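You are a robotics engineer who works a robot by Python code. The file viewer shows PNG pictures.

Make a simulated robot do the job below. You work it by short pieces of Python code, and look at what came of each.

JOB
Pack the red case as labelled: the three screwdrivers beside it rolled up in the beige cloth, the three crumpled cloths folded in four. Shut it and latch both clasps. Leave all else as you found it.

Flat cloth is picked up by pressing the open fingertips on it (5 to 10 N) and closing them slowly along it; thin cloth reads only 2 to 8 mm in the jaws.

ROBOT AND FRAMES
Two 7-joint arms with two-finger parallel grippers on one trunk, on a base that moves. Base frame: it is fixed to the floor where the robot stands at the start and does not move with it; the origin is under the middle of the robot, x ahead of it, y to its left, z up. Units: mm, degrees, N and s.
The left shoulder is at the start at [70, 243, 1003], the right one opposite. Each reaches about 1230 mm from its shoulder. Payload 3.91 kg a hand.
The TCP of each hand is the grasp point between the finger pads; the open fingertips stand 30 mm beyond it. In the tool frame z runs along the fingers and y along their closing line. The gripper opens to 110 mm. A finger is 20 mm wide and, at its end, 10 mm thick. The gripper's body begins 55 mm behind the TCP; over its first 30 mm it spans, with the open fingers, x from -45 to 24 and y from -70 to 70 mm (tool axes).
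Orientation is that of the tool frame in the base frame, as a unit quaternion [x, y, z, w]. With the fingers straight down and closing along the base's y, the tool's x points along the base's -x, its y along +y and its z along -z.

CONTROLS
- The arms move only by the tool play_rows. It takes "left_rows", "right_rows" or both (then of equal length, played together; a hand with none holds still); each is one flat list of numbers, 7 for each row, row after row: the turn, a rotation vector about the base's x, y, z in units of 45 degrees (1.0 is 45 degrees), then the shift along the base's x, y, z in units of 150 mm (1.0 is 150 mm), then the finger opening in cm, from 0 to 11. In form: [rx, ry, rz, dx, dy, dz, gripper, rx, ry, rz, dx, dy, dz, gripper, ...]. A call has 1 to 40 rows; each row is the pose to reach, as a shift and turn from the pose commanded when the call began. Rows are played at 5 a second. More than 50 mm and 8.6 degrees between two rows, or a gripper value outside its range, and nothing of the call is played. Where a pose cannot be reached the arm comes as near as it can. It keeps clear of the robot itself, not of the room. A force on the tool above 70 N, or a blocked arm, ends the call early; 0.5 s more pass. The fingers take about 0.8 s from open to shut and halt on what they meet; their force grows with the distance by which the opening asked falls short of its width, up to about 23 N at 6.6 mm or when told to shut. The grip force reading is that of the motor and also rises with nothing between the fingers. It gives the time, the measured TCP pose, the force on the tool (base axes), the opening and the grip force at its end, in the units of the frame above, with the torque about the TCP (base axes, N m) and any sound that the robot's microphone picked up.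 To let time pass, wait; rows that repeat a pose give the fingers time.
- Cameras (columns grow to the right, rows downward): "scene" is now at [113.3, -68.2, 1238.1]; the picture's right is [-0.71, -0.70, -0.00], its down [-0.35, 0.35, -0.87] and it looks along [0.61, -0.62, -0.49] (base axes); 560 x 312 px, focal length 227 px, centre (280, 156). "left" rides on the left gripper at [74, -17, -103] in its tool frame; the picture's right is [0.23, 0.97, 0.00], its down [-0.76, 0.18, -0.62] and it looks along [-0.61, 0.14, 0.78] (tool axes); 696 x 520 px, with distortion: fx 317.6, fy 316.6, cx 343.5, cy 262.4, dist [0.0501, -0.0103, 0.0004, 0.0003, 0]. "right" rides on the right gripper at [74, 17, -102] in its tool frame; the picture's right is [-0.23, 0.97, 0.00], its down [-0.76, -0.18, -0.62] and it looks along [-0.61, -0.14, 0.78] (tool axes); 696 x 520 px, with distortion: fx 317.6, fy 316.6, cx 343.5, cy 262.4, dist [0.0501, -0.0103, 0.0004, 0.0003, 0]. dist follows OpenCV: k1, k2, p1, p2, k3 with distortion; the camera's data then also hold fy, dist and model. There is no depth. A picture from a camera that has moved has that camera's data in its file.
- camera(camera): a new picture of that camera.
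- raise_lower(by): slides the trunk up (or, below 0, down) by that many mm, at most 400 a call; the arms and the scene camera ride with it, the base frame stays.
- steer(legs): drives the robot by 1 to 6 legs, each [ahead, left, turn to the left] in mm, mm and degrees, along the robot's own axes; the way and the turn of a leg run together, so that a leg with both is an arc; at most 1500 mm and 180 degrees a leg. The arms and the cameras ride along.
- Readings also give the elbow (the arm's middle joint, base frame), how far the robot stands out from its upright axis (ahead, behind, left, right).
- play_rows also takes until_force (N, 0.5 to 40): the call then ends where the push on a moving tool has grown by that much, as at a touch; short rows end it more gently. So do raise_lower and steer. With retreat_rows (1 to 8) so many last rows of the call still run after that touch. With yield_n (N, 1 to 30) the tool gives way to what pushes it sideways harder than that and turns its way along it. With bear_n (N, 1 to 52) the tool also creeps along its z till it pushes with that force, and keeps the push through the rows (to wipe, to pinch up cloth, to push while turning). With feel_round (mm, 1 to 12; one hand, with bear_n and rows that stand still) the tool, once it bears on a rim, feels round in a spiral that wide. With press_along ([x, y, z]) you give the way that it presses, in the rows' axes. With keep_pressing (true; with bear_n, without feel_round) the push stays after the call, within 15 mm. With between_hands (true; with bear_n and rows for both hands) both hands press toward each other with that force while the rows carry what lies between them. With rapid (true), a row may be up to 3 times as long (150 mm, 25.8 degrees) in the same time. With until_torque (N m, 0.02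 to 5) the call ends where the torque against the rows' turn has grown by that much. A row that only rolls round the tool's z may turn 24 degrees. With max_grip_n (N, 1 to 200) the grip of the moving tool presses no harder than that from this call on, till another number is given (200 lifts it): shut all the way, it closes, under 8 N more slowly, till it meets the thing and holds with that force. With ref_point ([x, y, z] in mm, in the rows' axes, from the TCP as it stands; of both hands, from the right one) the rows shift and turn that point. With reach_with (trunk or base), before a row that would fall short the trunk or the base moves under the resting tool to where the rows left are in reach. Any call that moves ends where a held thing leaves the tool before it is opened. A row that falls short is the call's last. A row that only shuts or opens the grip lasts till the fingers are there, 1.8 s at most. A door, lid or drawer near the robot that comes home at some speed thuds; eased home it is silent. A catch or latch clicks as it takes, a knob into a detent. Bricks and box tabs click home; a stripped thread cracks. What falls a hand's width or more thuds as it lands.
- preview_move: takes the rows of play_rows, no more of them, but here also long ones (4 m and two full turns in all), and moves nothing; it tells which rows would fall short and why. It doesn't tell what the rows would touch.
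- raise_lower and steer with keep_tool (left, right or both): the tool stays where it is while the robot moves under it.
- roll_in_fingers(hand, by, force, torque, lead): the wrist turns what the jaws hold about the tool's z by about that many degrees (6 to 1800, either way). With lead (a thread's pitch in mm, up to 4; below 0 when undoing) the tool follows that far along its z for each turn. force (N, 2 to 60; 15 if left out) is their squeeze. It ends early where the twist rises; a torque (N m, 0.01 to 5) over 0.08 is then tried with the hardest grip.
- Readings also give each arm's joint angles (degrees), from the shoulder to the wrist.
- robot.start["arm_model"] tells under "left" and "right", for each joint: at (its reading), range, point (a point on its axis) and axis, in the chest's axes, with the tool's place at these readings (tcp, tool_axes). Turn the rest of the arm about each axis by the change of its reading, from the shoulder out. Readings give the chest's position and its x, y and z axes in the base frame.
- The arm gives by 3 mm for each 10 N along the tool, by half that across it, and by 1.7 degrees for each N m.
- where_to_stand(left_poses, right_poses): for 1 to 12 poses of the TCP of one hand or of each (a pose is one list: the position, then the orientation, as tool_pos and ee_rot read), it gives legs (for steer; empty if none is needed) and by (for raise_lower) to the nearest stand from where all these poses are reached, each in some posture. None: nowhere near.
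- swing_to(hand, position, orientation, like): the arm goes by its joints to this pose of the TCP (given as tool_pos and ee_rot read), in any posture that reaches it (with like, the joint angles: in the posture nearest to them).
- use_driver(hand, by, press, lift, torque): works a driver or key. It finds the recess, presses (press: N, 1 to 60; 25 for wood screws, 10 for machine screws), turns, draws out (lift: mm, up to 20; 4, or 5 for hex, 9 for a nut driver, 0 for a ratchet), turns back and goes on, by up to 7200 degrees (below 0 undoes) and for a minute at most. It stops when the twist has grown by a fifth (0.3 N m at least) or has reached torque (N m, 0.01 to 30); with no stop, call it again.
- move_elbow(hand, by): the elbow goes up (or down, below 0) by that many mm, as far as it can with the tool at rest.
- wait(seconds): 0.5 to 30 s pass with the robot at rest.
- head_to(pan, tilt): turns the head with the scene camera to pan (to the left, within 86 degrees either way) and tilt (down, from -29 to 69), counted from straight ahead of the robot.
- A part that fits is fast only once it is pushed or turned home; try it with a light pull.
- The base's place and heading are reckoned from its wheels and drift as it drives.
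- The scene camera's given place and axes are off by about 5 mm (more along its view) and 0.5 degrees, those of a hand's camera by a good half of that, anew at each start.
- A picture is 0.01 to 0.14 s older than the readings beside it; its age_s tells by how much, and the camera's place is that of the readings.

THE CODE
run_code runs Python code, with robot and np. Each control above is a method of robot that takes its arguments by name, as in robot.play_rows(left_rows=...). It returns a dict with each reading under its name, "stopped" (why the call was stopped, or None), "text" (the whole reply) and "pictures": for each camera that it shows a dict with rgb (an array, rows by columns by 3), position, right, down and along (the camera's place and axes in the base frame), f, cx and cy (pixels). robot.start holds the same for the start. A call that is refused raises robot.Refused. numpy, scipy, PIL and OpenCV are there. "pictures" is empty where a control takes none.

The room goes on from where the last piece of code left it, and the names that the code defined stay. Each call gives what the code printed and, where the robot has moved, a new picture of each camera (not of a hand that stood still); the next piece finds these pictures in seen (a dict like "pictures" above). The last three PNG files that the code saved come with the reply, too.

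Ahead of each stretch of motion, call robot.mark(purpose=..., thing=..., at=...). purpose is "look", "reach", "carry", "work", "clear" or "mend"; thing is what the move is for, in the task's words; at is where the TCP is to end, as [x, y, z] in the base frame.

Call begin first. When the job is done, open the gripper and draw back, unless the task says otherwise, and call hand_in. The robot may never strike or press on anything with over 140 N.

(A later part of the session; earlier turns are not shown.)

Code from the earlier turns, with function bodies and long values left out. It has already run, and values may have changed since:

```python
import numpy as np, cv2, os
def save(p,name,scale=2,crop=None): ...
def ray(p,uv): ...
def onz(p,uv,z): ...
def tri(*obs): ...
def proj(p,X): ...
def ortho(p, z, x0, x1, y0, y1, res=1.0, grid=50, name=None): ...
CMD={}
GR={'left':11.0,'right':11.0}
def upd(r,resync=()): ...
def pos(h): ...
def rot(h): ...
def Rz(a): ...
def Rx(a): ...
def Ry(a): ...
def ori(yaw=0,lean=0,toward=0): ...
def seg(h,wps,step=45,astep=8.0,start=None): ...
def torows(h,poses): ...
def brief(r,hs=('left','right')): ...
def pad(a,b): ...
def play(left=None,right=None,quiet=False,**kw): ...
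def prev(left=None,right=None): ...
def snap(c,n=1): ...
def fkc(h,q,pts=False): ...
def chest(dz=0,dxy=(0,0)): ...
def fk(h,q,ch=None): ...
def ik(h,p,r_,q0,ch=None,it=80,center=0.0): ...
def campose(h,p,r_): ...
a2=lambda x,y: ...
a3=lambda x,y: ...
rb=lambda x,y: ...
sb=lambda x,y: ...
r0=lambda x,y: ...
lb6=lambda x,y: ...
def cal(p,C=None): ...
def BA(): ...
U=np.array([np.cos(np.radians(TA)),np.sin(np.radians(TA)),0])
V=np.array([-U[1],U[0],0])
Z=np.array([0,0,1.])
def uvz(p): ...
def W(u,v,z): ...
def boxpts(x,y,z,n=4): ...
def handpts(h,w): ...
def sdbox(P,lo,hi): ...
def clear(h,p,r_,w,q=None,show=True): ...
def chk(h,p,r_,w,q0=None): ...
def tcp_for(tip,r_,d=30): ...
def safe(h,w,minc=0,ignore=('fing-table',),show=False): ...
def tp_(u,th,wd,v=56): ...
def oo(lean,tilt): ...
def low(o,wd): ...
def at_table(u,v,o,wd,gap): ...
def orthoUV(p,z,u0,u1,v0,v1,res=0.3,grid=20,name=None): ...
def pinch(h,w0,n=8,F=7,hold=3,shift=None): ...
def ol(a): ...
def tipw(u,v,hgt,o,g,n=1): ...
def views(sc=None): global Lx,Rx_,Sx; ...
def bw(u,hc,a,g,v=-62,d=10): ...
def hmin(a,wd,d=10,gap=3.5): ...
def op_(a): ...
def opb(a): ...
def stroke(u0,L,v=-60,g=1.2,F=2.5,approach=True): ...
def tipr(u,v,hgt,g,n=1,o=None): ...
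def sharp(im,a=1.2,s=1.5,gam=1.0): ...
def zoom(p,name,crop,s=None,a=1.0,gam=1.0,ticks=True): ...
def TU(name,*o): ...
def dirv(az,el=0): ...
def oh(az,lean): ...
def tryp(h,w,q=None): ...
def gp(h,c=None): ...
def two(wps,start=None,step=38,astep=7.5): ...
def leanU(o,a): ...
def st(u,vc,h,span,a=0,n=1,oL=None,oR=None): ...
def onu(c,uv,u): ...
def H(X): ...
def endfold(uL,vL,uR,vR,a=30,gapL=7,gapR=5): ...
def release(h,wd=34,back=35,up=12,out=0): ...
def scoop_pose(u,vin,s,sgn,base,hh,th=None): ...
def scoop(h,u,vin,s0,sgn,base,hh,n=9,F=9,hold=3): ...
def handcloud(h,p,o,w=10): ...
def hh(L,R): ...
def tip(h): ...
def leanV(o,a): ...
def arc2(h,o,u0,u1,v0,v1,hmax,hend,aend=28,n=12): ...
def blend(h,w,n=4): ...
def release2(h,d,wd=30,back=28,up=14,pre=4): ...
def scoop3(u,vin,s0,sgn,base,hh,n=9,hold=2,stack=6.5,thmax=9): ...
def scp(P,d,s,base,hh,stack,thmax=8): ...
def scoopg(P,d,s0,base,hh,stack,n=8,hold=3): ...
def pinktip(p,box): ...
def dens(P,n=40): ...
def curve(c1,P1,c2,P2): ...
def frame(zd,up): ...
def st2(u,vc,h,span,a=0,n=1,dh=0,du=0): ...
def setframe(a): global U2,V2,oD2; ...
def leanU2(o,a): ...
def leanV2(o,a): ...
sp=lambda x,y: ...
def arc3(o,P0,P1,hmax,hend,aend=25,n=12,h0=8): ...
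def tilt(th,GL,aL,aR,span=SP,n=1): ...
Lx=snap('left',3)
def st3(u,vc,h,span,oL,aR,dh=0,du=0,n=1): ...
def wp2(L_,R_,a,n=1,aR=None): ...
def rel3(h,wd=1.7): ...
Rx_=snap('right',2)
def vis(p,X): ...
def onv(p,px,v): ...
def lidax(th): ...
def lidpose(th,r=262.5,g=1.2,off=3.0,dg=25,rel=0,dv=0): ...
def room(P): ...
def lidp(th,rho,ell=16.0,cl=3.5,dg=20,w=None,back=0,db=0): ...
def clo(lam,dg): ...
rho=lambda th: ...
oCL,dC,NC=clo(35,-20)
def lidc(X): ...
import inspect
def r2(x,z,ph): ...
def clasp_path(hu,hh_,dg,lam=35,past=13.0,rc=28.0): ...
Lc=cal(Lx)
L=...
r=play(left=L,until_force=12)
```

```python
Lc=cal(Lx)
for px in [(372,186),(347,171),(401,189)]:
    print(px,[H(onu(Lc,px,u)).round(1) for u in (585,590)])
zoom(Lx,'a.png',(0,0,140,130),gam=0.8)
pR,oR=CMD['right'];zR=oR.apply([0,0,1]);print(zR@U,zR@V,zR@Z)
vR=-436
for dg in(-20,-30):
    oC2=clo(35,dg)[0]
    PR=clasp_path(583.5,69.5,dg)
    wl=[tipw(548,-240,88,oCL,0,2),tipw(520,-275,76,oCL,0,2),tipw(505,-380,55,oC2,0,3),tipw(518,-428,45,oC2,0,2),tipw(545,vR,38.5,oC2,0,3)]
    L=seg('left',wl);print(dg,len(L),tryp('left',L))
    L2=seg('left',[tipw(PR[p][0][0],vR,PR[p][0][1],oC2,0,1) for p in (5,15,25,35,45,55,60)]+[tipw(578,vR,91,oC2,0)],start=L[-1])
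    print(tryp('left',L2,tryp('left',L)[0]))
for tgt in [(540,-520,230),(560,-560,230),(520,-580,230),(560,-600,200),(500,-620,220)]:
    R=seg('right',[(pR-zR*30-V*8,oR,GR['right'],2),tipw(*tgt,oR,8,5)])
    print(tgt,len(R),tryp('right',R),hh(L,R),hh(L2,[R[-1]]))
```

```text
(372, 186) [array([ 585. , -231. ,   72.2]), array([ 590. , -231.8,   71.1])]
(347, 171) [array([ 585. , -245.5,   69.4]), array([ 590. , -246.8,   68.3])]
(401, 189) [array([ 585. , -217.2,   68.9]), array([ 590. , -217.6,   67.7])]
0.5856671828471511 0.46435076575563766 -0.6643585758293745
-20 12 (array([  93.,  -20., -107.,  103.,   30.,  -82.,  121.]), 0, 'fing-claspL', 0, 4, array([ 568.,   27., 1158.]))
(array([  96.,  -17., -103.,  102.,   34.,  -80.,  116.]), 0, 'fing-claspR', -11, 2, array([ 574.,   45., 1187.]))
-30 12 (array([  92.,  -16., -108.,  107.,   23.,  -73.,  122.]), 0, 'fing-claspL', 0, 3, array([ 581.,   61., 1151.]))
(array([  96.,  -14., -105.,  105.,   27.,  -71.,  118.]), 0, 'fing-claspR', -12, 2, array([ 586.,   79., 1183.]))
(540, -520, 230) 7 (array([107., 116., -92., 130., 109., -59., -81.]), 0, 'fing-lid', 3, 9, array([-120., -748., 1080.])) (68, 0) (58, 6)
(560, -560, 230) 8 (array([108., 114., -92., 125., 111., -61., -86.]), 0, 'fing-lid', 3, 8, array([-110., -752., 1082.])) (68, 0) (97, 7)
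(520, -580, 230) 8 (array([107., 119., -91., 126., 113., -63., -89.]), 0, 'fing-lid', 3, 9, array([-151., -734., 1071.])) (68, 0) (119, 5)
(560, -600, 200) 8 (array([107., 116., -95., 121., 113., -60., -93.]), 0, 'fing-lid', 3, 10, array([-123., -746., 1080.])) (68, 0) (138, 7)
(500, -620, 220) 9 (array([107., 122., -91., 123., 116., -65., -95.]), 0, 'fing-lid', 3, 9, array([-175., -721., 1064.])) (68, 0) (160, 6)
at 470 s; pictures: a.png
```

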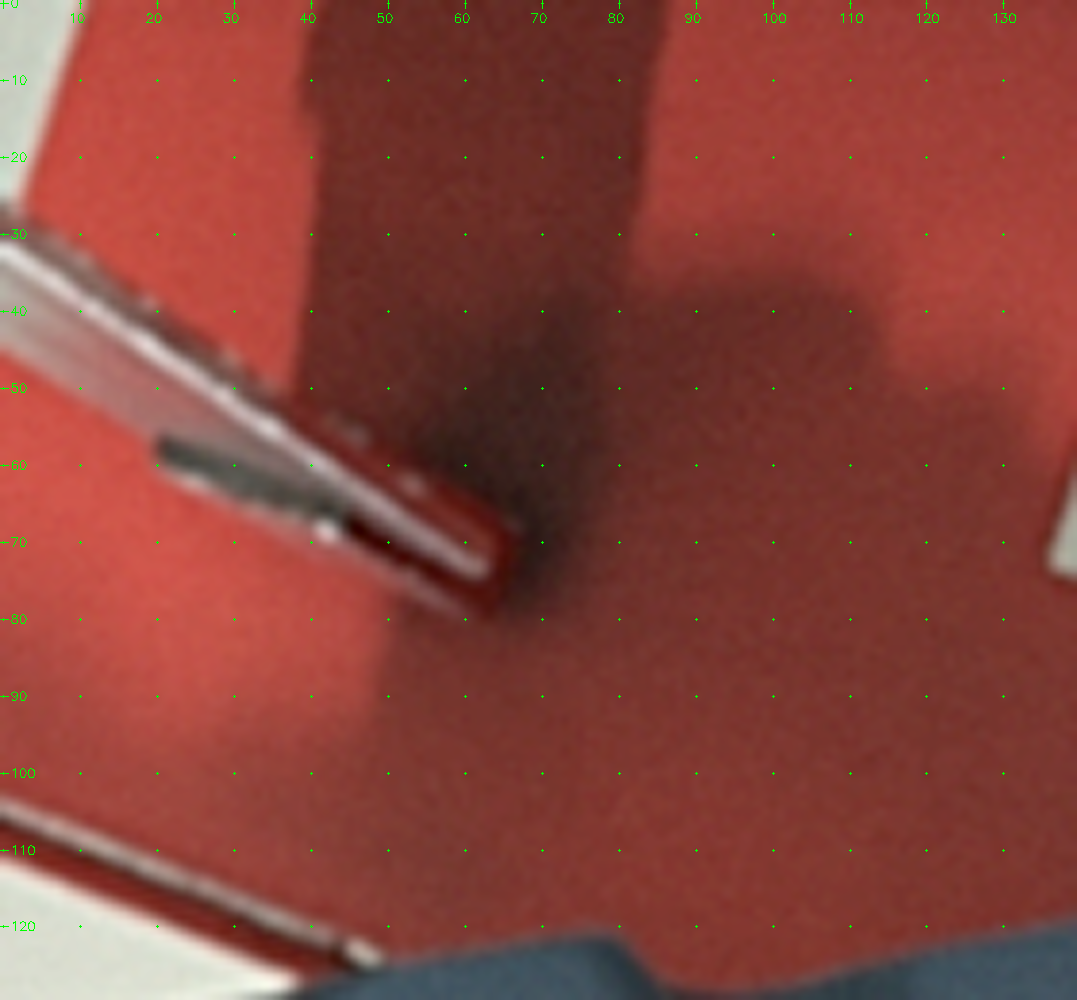

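```python
PR=clasp_path(583.5,69.5,-20)
wl=[tipw(550,-238,89,oCL,0,2),tipw(522,-275,76,oCL,0,2),tipw(505,-380,56,oCL,0,3),tipw(512,-425,47,oCL,0,2),tipw(530,vR,42,oCL,0,1)]
L=seg('left',wl)
R=seg('right',[(pR-zR*30-V*8,oR,GR['right'],2),tipw(540,-590,215,oR,8,8)])
print(len(L),len(R),hh(L,R),tryp('left',L[2:]),tryp('right',R[1:]))
for w_ in L[3:]: clear('left',w_[0],w_[1],0)
for w_ in R[:5]: clear('right',w_[0],w_[1],w_[2]*10)
r=prev(left=L,right=R)
assert 'every row is in reach' in r['text'] and hh(L,R)[0]>10
robot.mark(purpose='reach',thing='right clasp',at=[float(x) for x in L[-1][0]])
r=play(left=L,right=R)
print(tip('left'),tip('right'))
views((330,170,470,260))
```

```text
10 10 (69, 0) (array([  93.,  -20., -107.,  105.,   31.,  -84.,  121.]), 0, 'fing-claspR', 4, 5, array([ 565.,   22., 1160.])) (array([107., 118., -93., 123., 113., -62., -91.]), 0, 'fing-lid', 13, 7, array([-137., -740., 1074.]))
    [('fing-claspL', 26), ('fing-lid', 48), ('fing-case', 61), ('fing-table', 66), ('body-claspL', 77)]
    [('fing-lid', 56), ('fing-table', 59), ('fing-claspL', 60), ('fing-case', 67), ('body-claspL', 76)]
    [('fing-table', 53), ('fing-lid', 64), ('fing-claspR', 67), ('fing-case', 73), ('body-claspL', 78)]
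    [('fing-claspR', 41), ('fing-table', 46), ('fing-lid', 73), ('fing-case', 78), ('body-table', 81)]
    [('fing-claspR', 27), ('fing-table', 41), ('fing-lid', 72), ('fing-case', 75), ('body-table', 76)]
    [('fing-claspR', 17), ('fing-table', 37), ('body-table', 70), ('fing-case', 71), ('fing-lid', 73)]
    [('fing-claspR', 4), ('fing-table', 32), ('fing-case', 53), ('body-table', 59), ('fing-lid', 65)]
    [('fing-lid', 3), ('fing-case', 12), ('cam-lid', 56), ('body-lid', 59), ('fing-claspR', 60)]
    [('fing-lid', 13), ('fing-case', 24), ('fing-claspR', 56), ('cam-lid', 72), ('body-lid', 72)]
    [('fing-lid', 19), ('fing-case', 38), ('fing-claspR', 38), ('body-lid', 84), ('body-claspR', 84)]
    [('fing-lid', 29), ('fing-claspR', 39), ('fing-case', 49), ('body-lid', 96), ('body-claspR', 99)]
    [('fing-lid', 39), ('fing-claspR', 49), ('fing-case', 59), ('body-lid', 110), ('body-claspR', 120)]
every row is in reach
t 472.7 stopped: None
  left [466.6, -469.9, 897.6] F [-0.8, -0.5, -0.3] w 0.0 gf 18.2 q [92.6, -19.8, -107.1, 104.6, 30.1, -83.9, 121.1] elb [567.0, 26.0, 1155.0]
  right [467.1, -648.6, 1074.9] F [0.1, 0.3, 0.2] w 79.9 gf 0.0 q [107.8, 117.1, -93.6, 123.6, 111.9, -61.7, -90.4] elb [-132.0, -741.0, 1076.0]
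  > left joints allow a turn about the tool's z of: [20.0, -100.0]
  > right joints allow a turn about the tool's z of: [300.0, -80.0]
[ 530. -436.   42.] [ 540. -590.  215.]
at 473 s; pictures: scene, right, left, a.png, b.png, c.png
```

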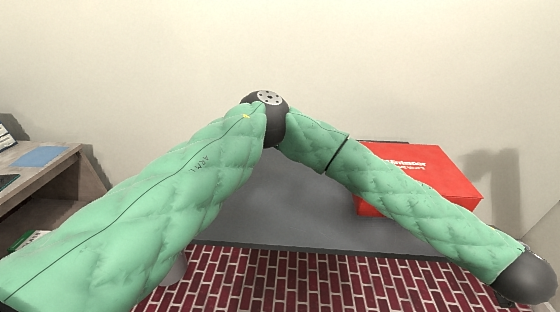

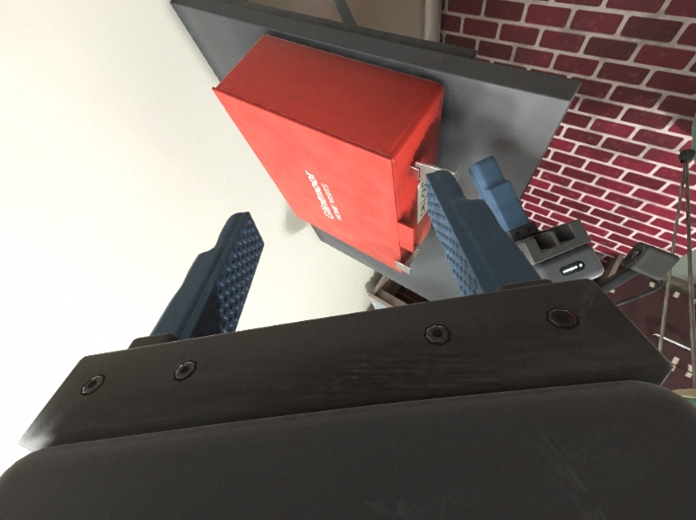

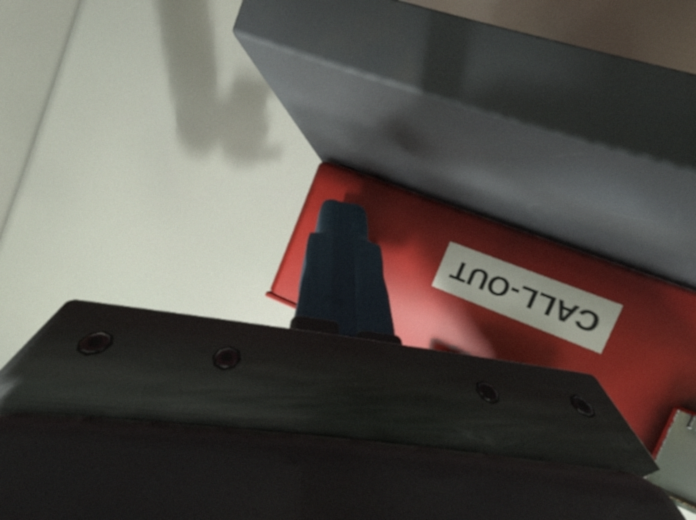

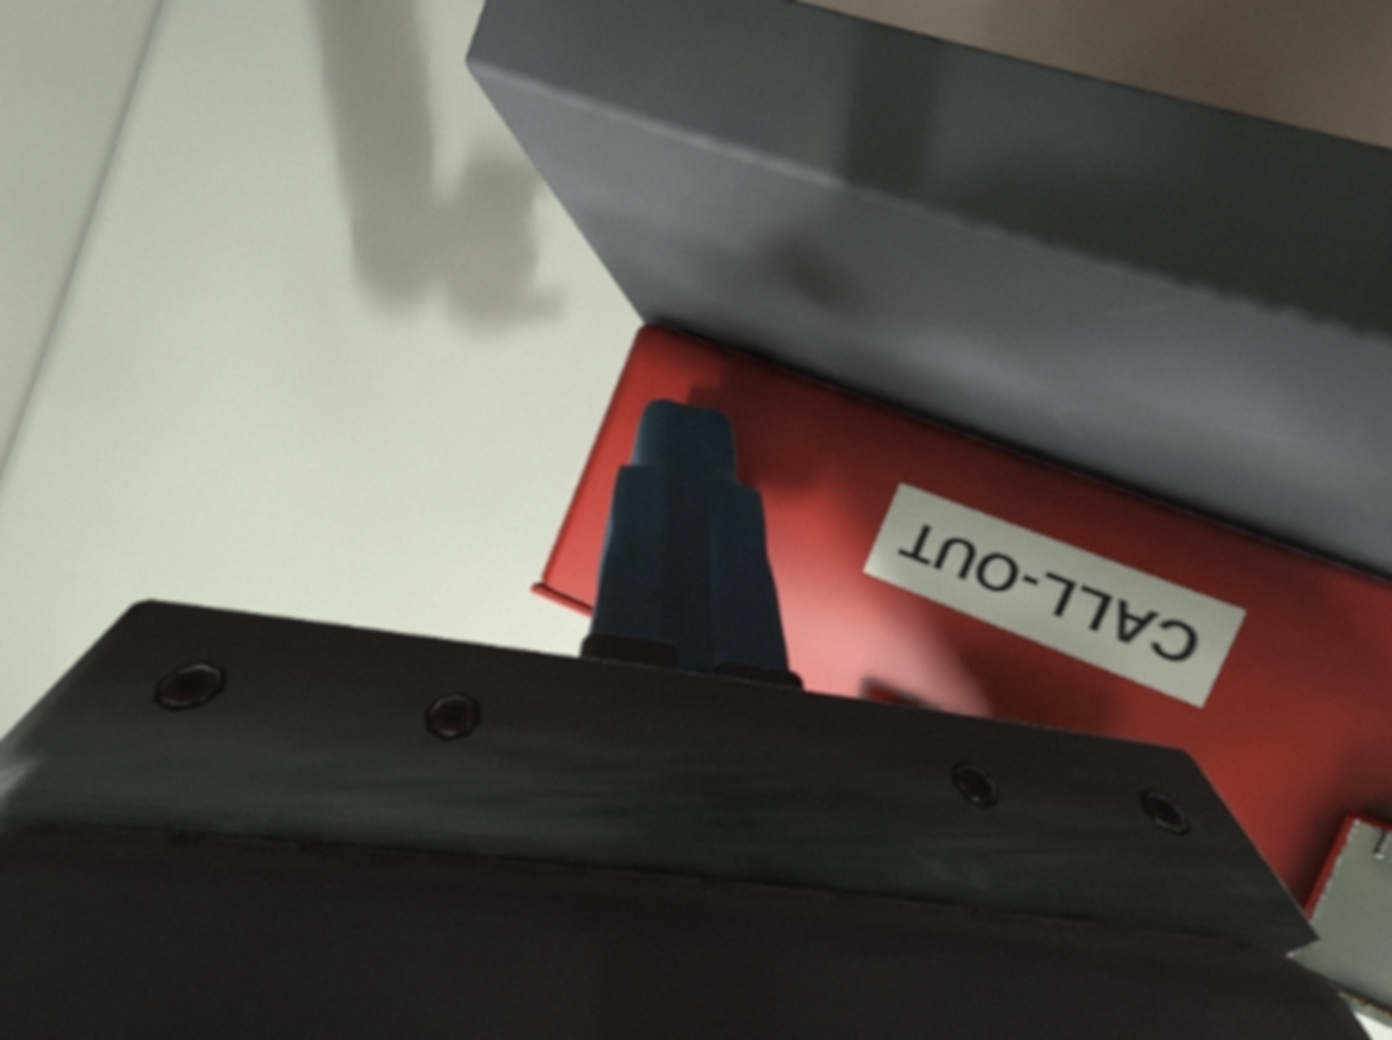

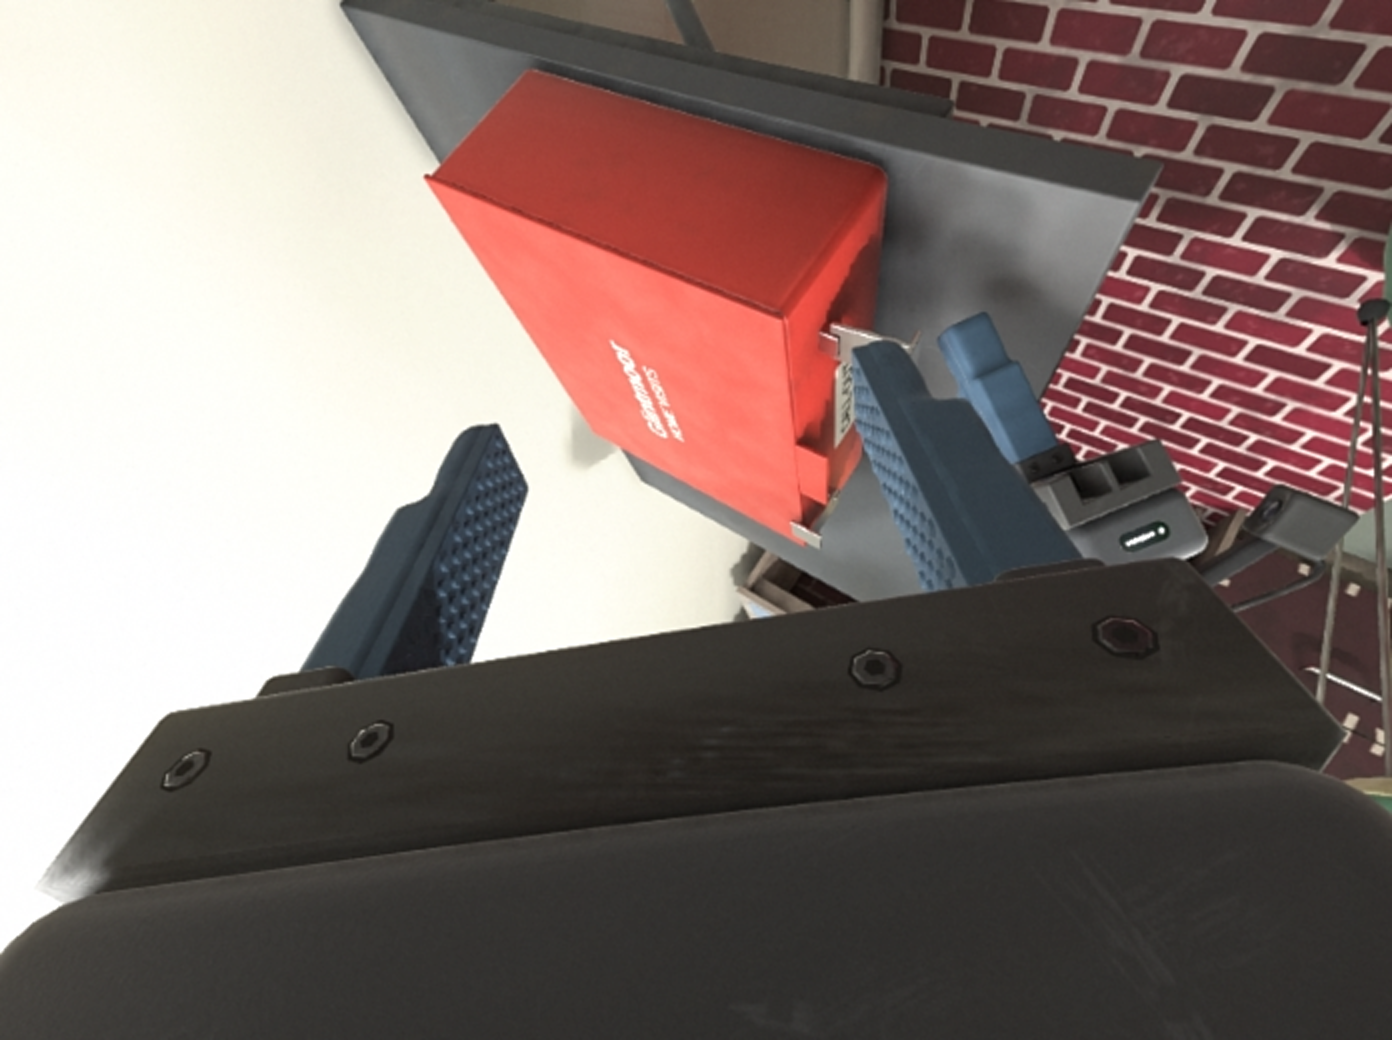

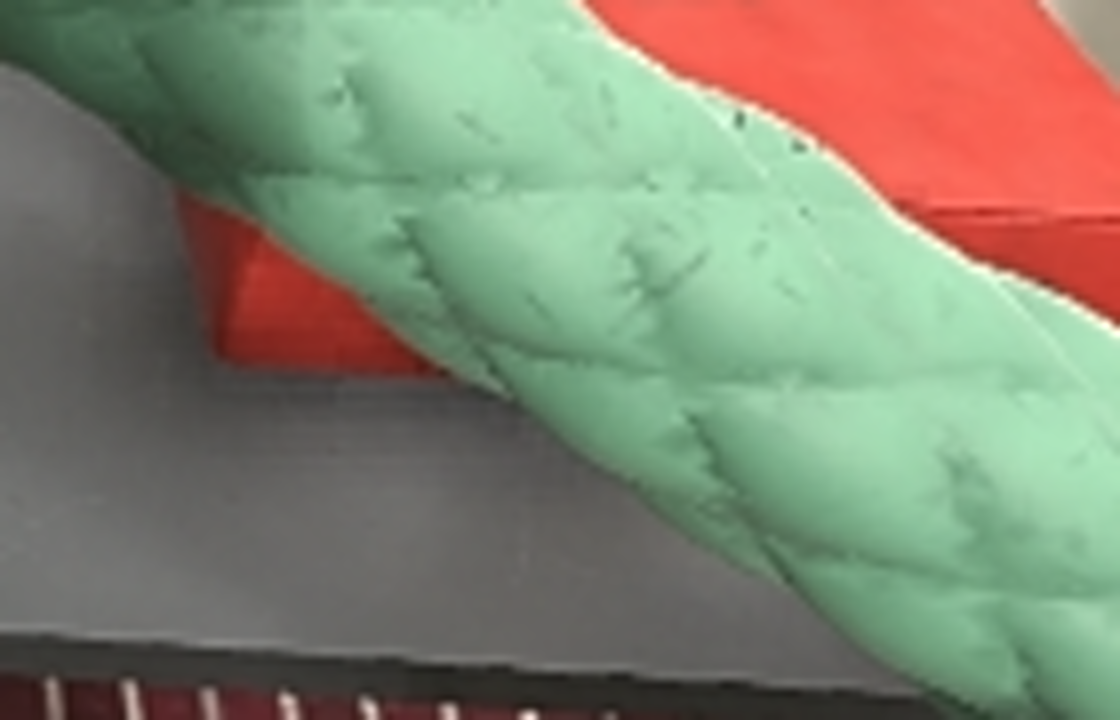

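```python
wl=[tipw(545,vR,40,oCL,0,2)]+[tipw(PR[p][0][0],vR,PR[p][0][1],oCL,0,1) for p in (5,15,25,35,45,55,60)]+[tipw(564,vR,89,oCL,0,1),tipw(568.6,vR,90.8,oCL,0,2),tipw(573.5,vR,91.3,oCL,0,3),tipw(578,vR,91.3,oCL,0,3)]
L=seg('left',wl)
robot.mark(purpose='work',thing='right clasp',at=[float(x) for x in L[-1][0]])
r=play(left=L,until_force=11)
print(r['text'])
print(tip('left'))
views((330,170,470,260))
zoom(Lx,'a.png',(230,100,450,320),gam=0.7)
zoom(Rx_,'b.png',(360,120,500,290))
```

```text
t 477.5 stopped: None
  left [510.9, -473.9, 946.7] F [-7.7, 3.7, -0.3] w 0.0 gf 17.7 q [95.2, -17.2, -103.5, 102.5, 33.2, -80.6, 116.3] elb [575.0, 48.0, 1183.0]
  > left joints allow a turn about the tool's z of: [40.0, -100.0]
  > heard: click
time: 477.5
left_tool_pos: [510.9, -473.9, 946.7]
left_ee_rot: [0.126, 0.868, -0.176, 0.447]
left_wrist_force: [-7.7, 3.7, -0.3]
left_torque: [0.07, 0.0, 0.1]
left_grip_width: 0.0
left_finger_force: 17.7
left_joint angles: [95.2, -17.2, -103.5, 102.5, 33.2, -80.6, 116.3]
left_elbow: [575.0, 48.0, 1183.0]
right_tool_pos: [466.7, -648.6, 1075.0]
right_ee_rot: [0.669, -0.621, 0.1, -0.396]
right_wrist_force: [0.2, 0.1, 0.4]
right_torque: [-0.06, 0.1, 0.02]
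right_grip_width: 79.9
right_finger_force: 0.1
right_joint angles: [108.2, 117.2, -94.1, 123.5, 111.7, -61.7, -90.5]
right_elbow: [-133.0, -740.0, 1076.0]
left joints allow a turn about the tool's z of: [40.0, -100.0]
trunk travel left (down, up): [-587.0, 353.0]
robot x, y, heading: [-2.3, -0.8, 0.1]
stands out: [660.0, 270.0, 320.0, 830.0]
chest position: [-3.4, -3.9, 1146.6]
chest axes: [[1.0, -0.0001, 0.0029], [0.0001, 1.0, 0.0035], [-0.0029, -0.0035, 1.0]]
head pan, tilt: [0.0, 35.0]
heard: click
[ 578.  -436.    91.3]
at 477 s; pictures: scene, left, c.png, a.png, b.png
```

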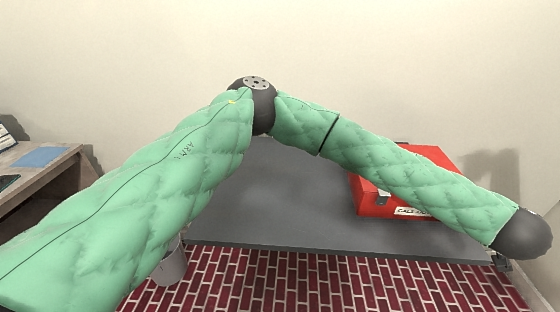

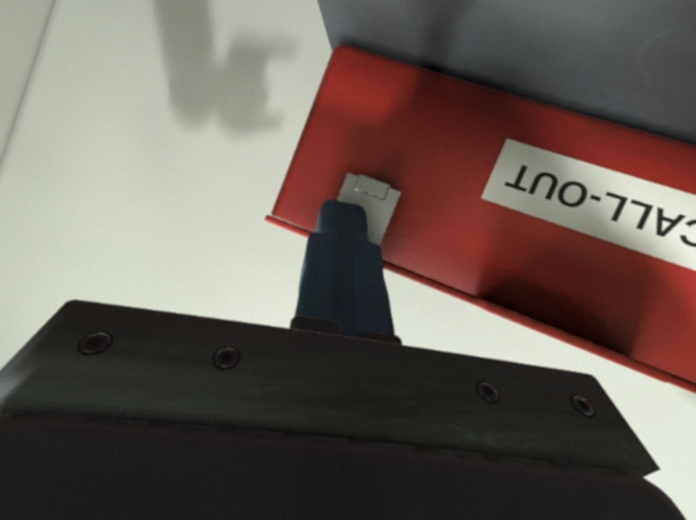

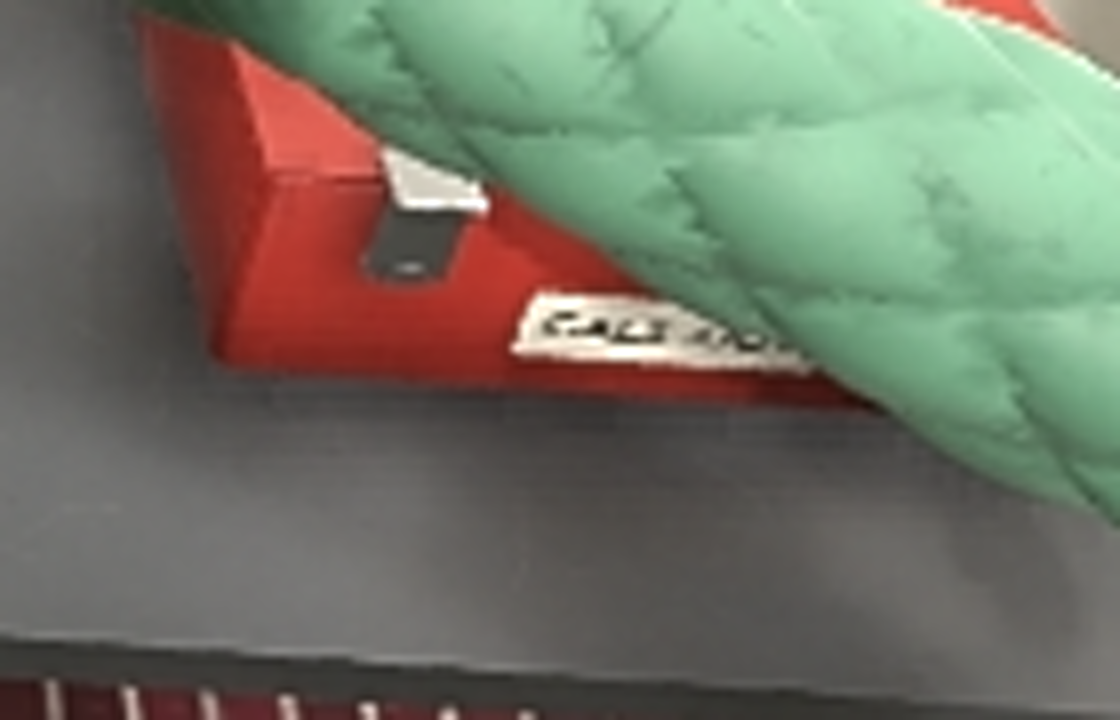

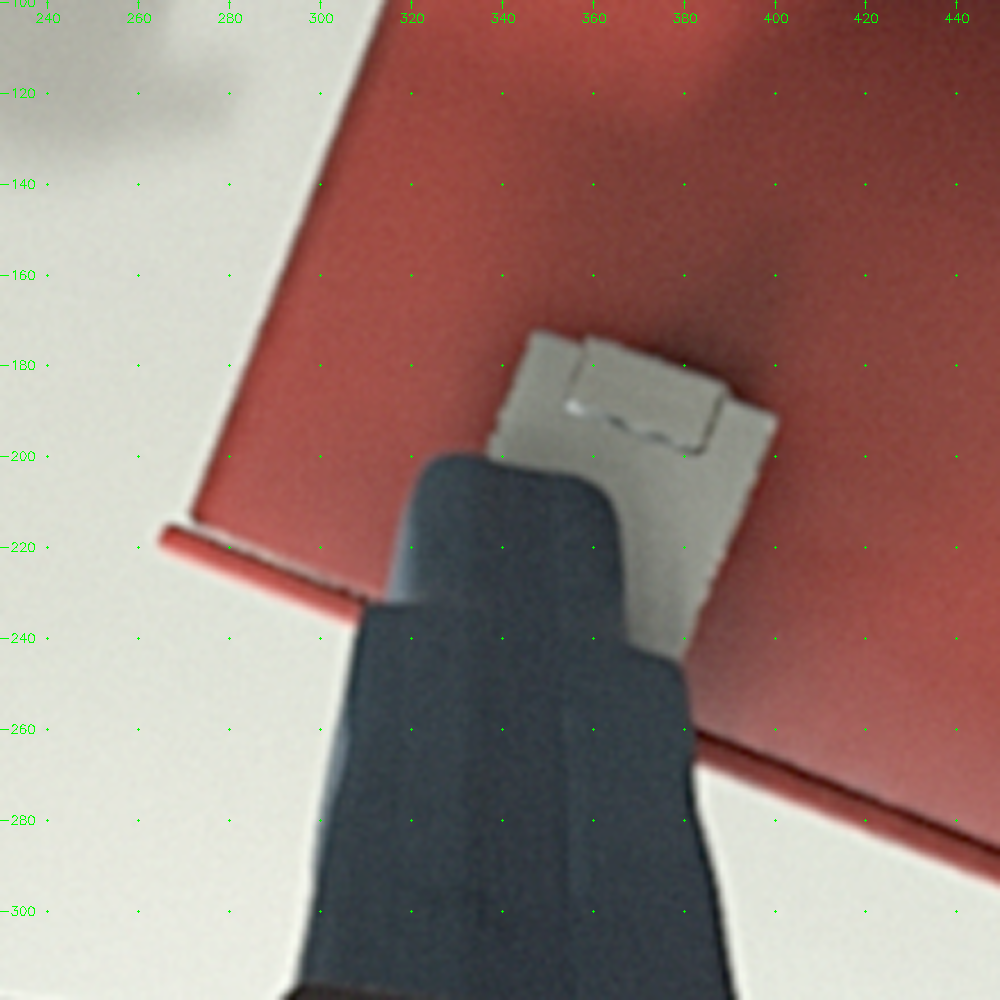

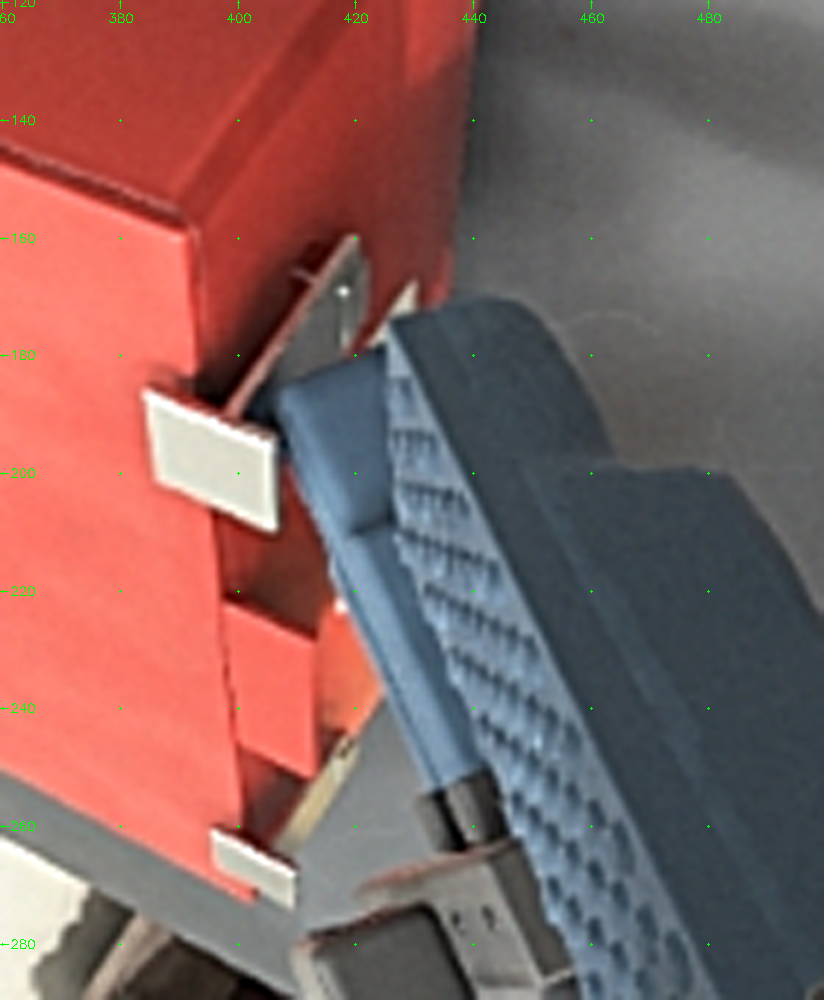

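```python
CLASPS=False
L=seg('left',[tipw(548,-432,90,oCL,0,2),tipw(515,-395,100,oCL,2,2),tipw(490,-130,170,oCL,8,7)])
print(tryp('left',L[2:]),hh(L,[CMD['right']+(8,)]))
r=prev(left=L);assert 'every row is in reach' in r['text']
robot.mark(purpose='clear',thing='red case',at=[float(x) for x in L[-1][0]])
r=play(left=L)
views((320,125,510,255))
zoom(Rx_,'b.png',(330,110,500,300))
```

```text
(array([ 103.,   12., -101.,  143.,   35.,  -90.,  121.]), 0, 'fing-lid', 32, 6, array([ 594.,  315., 1258.])) (111, 0)
every row is in reach
t 480.1 stopped: None
  left [454.3, -161.4, 1026.1] F [0.1, -0.4, -0.3] w 79.9 gf 0.1 q [103.1, 11.8, -101.3, 142.5, 34.6, -89.3, 121.5] elb [594.0, 318.0, 1257.0]
  > left joints allow a turn about the tool's z of: [160.0, -130.0]
at 480 s; pictures: scene, left, a.png, c.png, b.png
```

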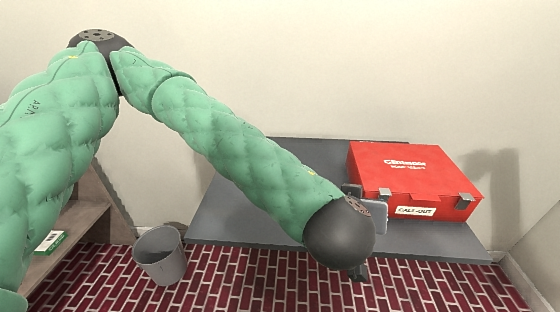

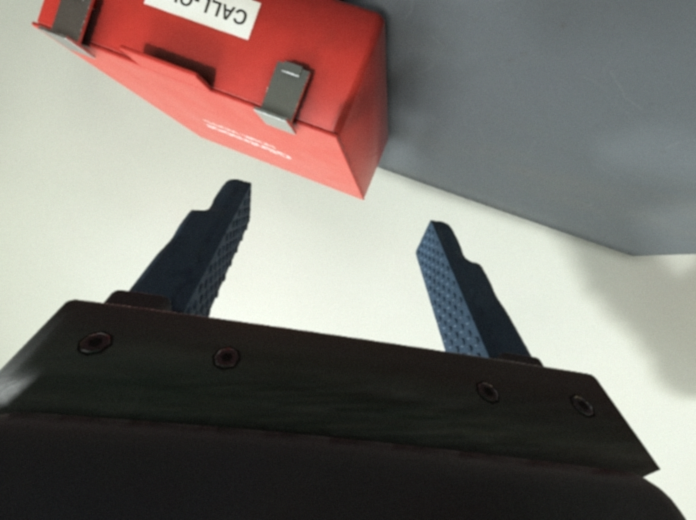

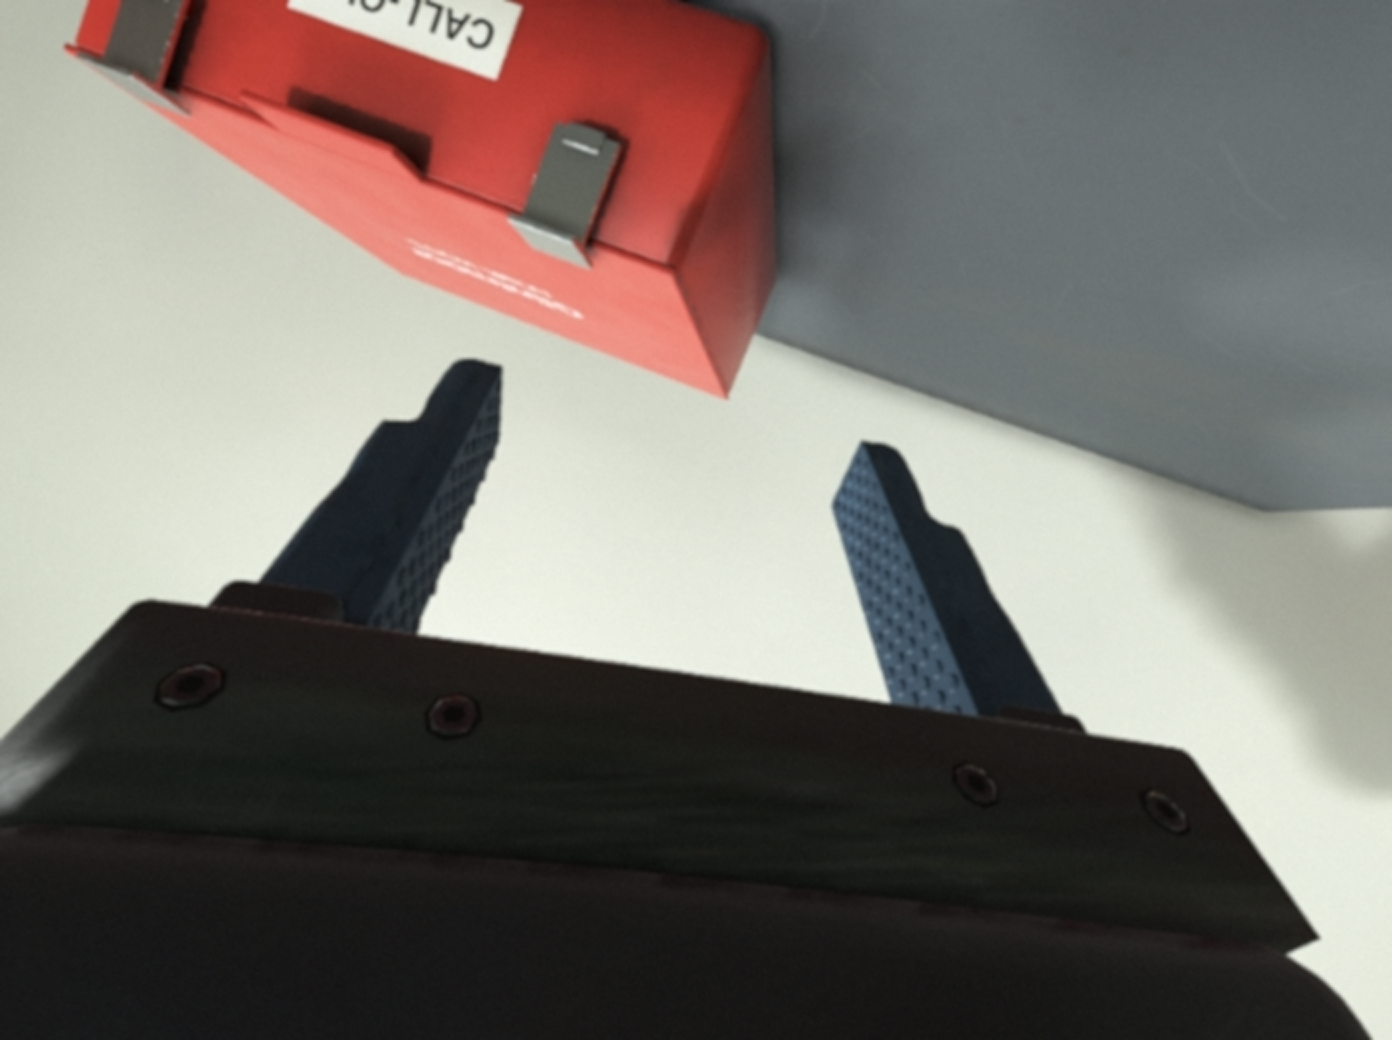

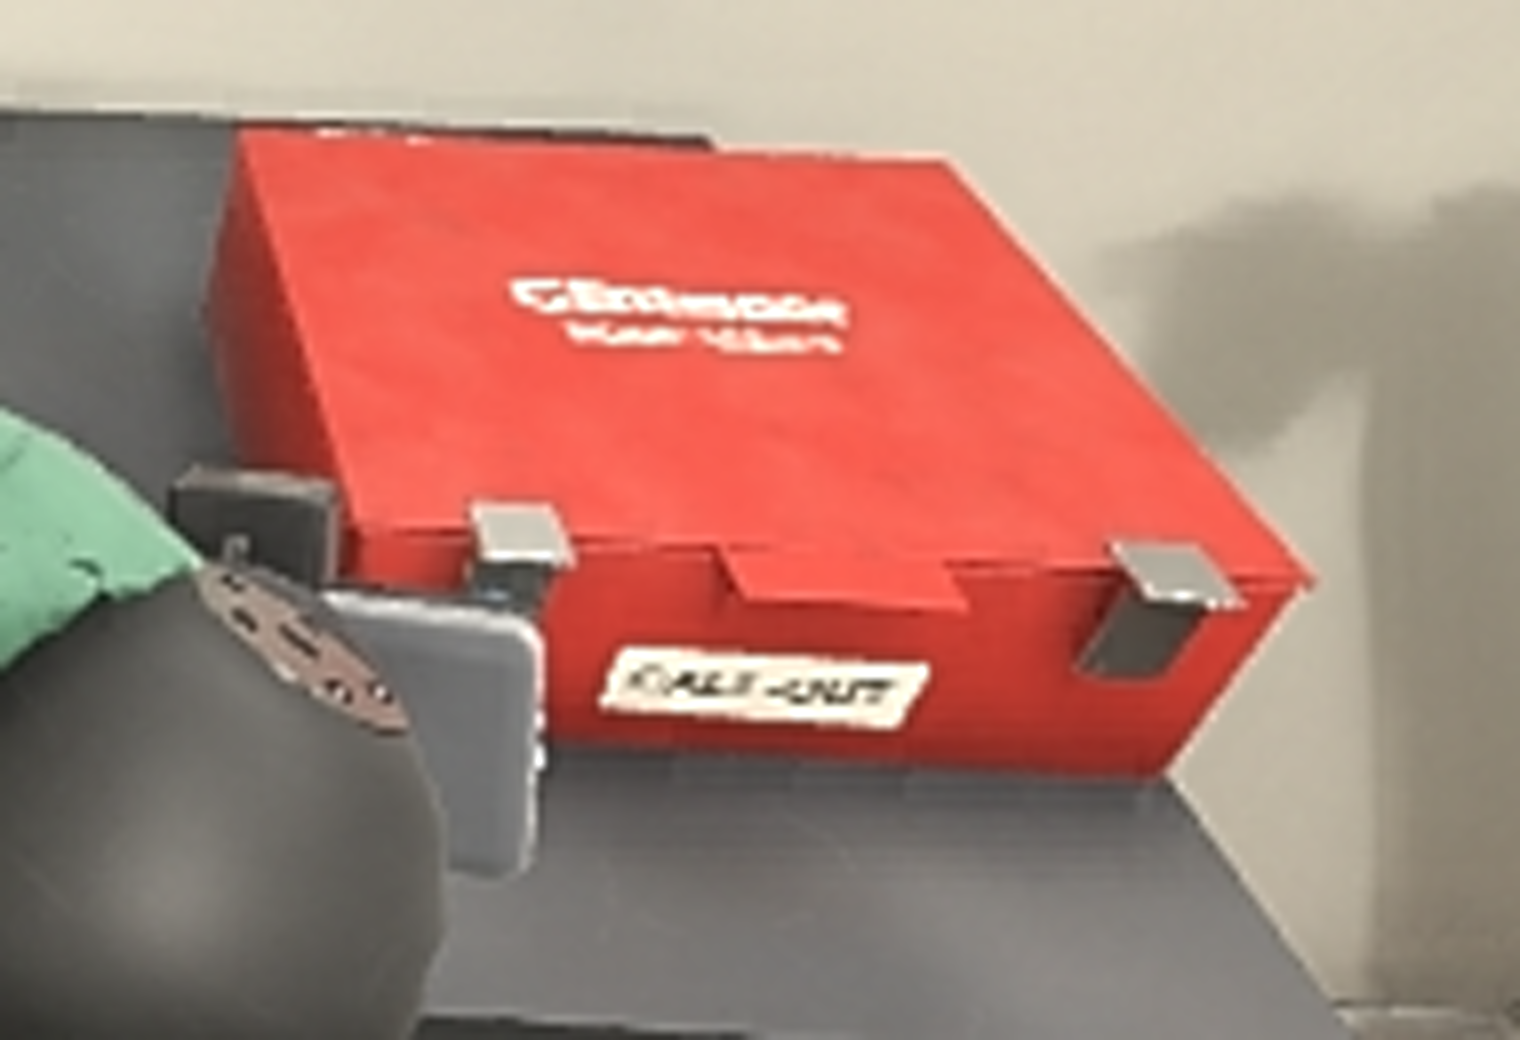

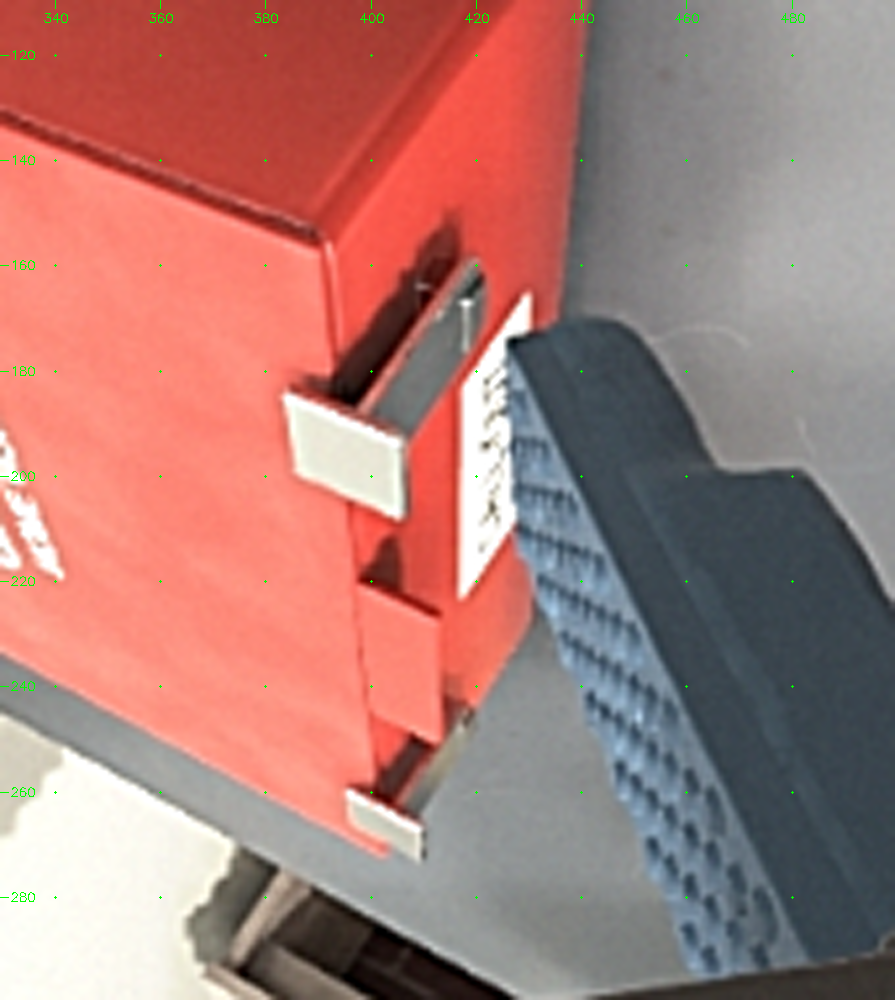

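Request:
hand_in()

```text
Handed in.
```

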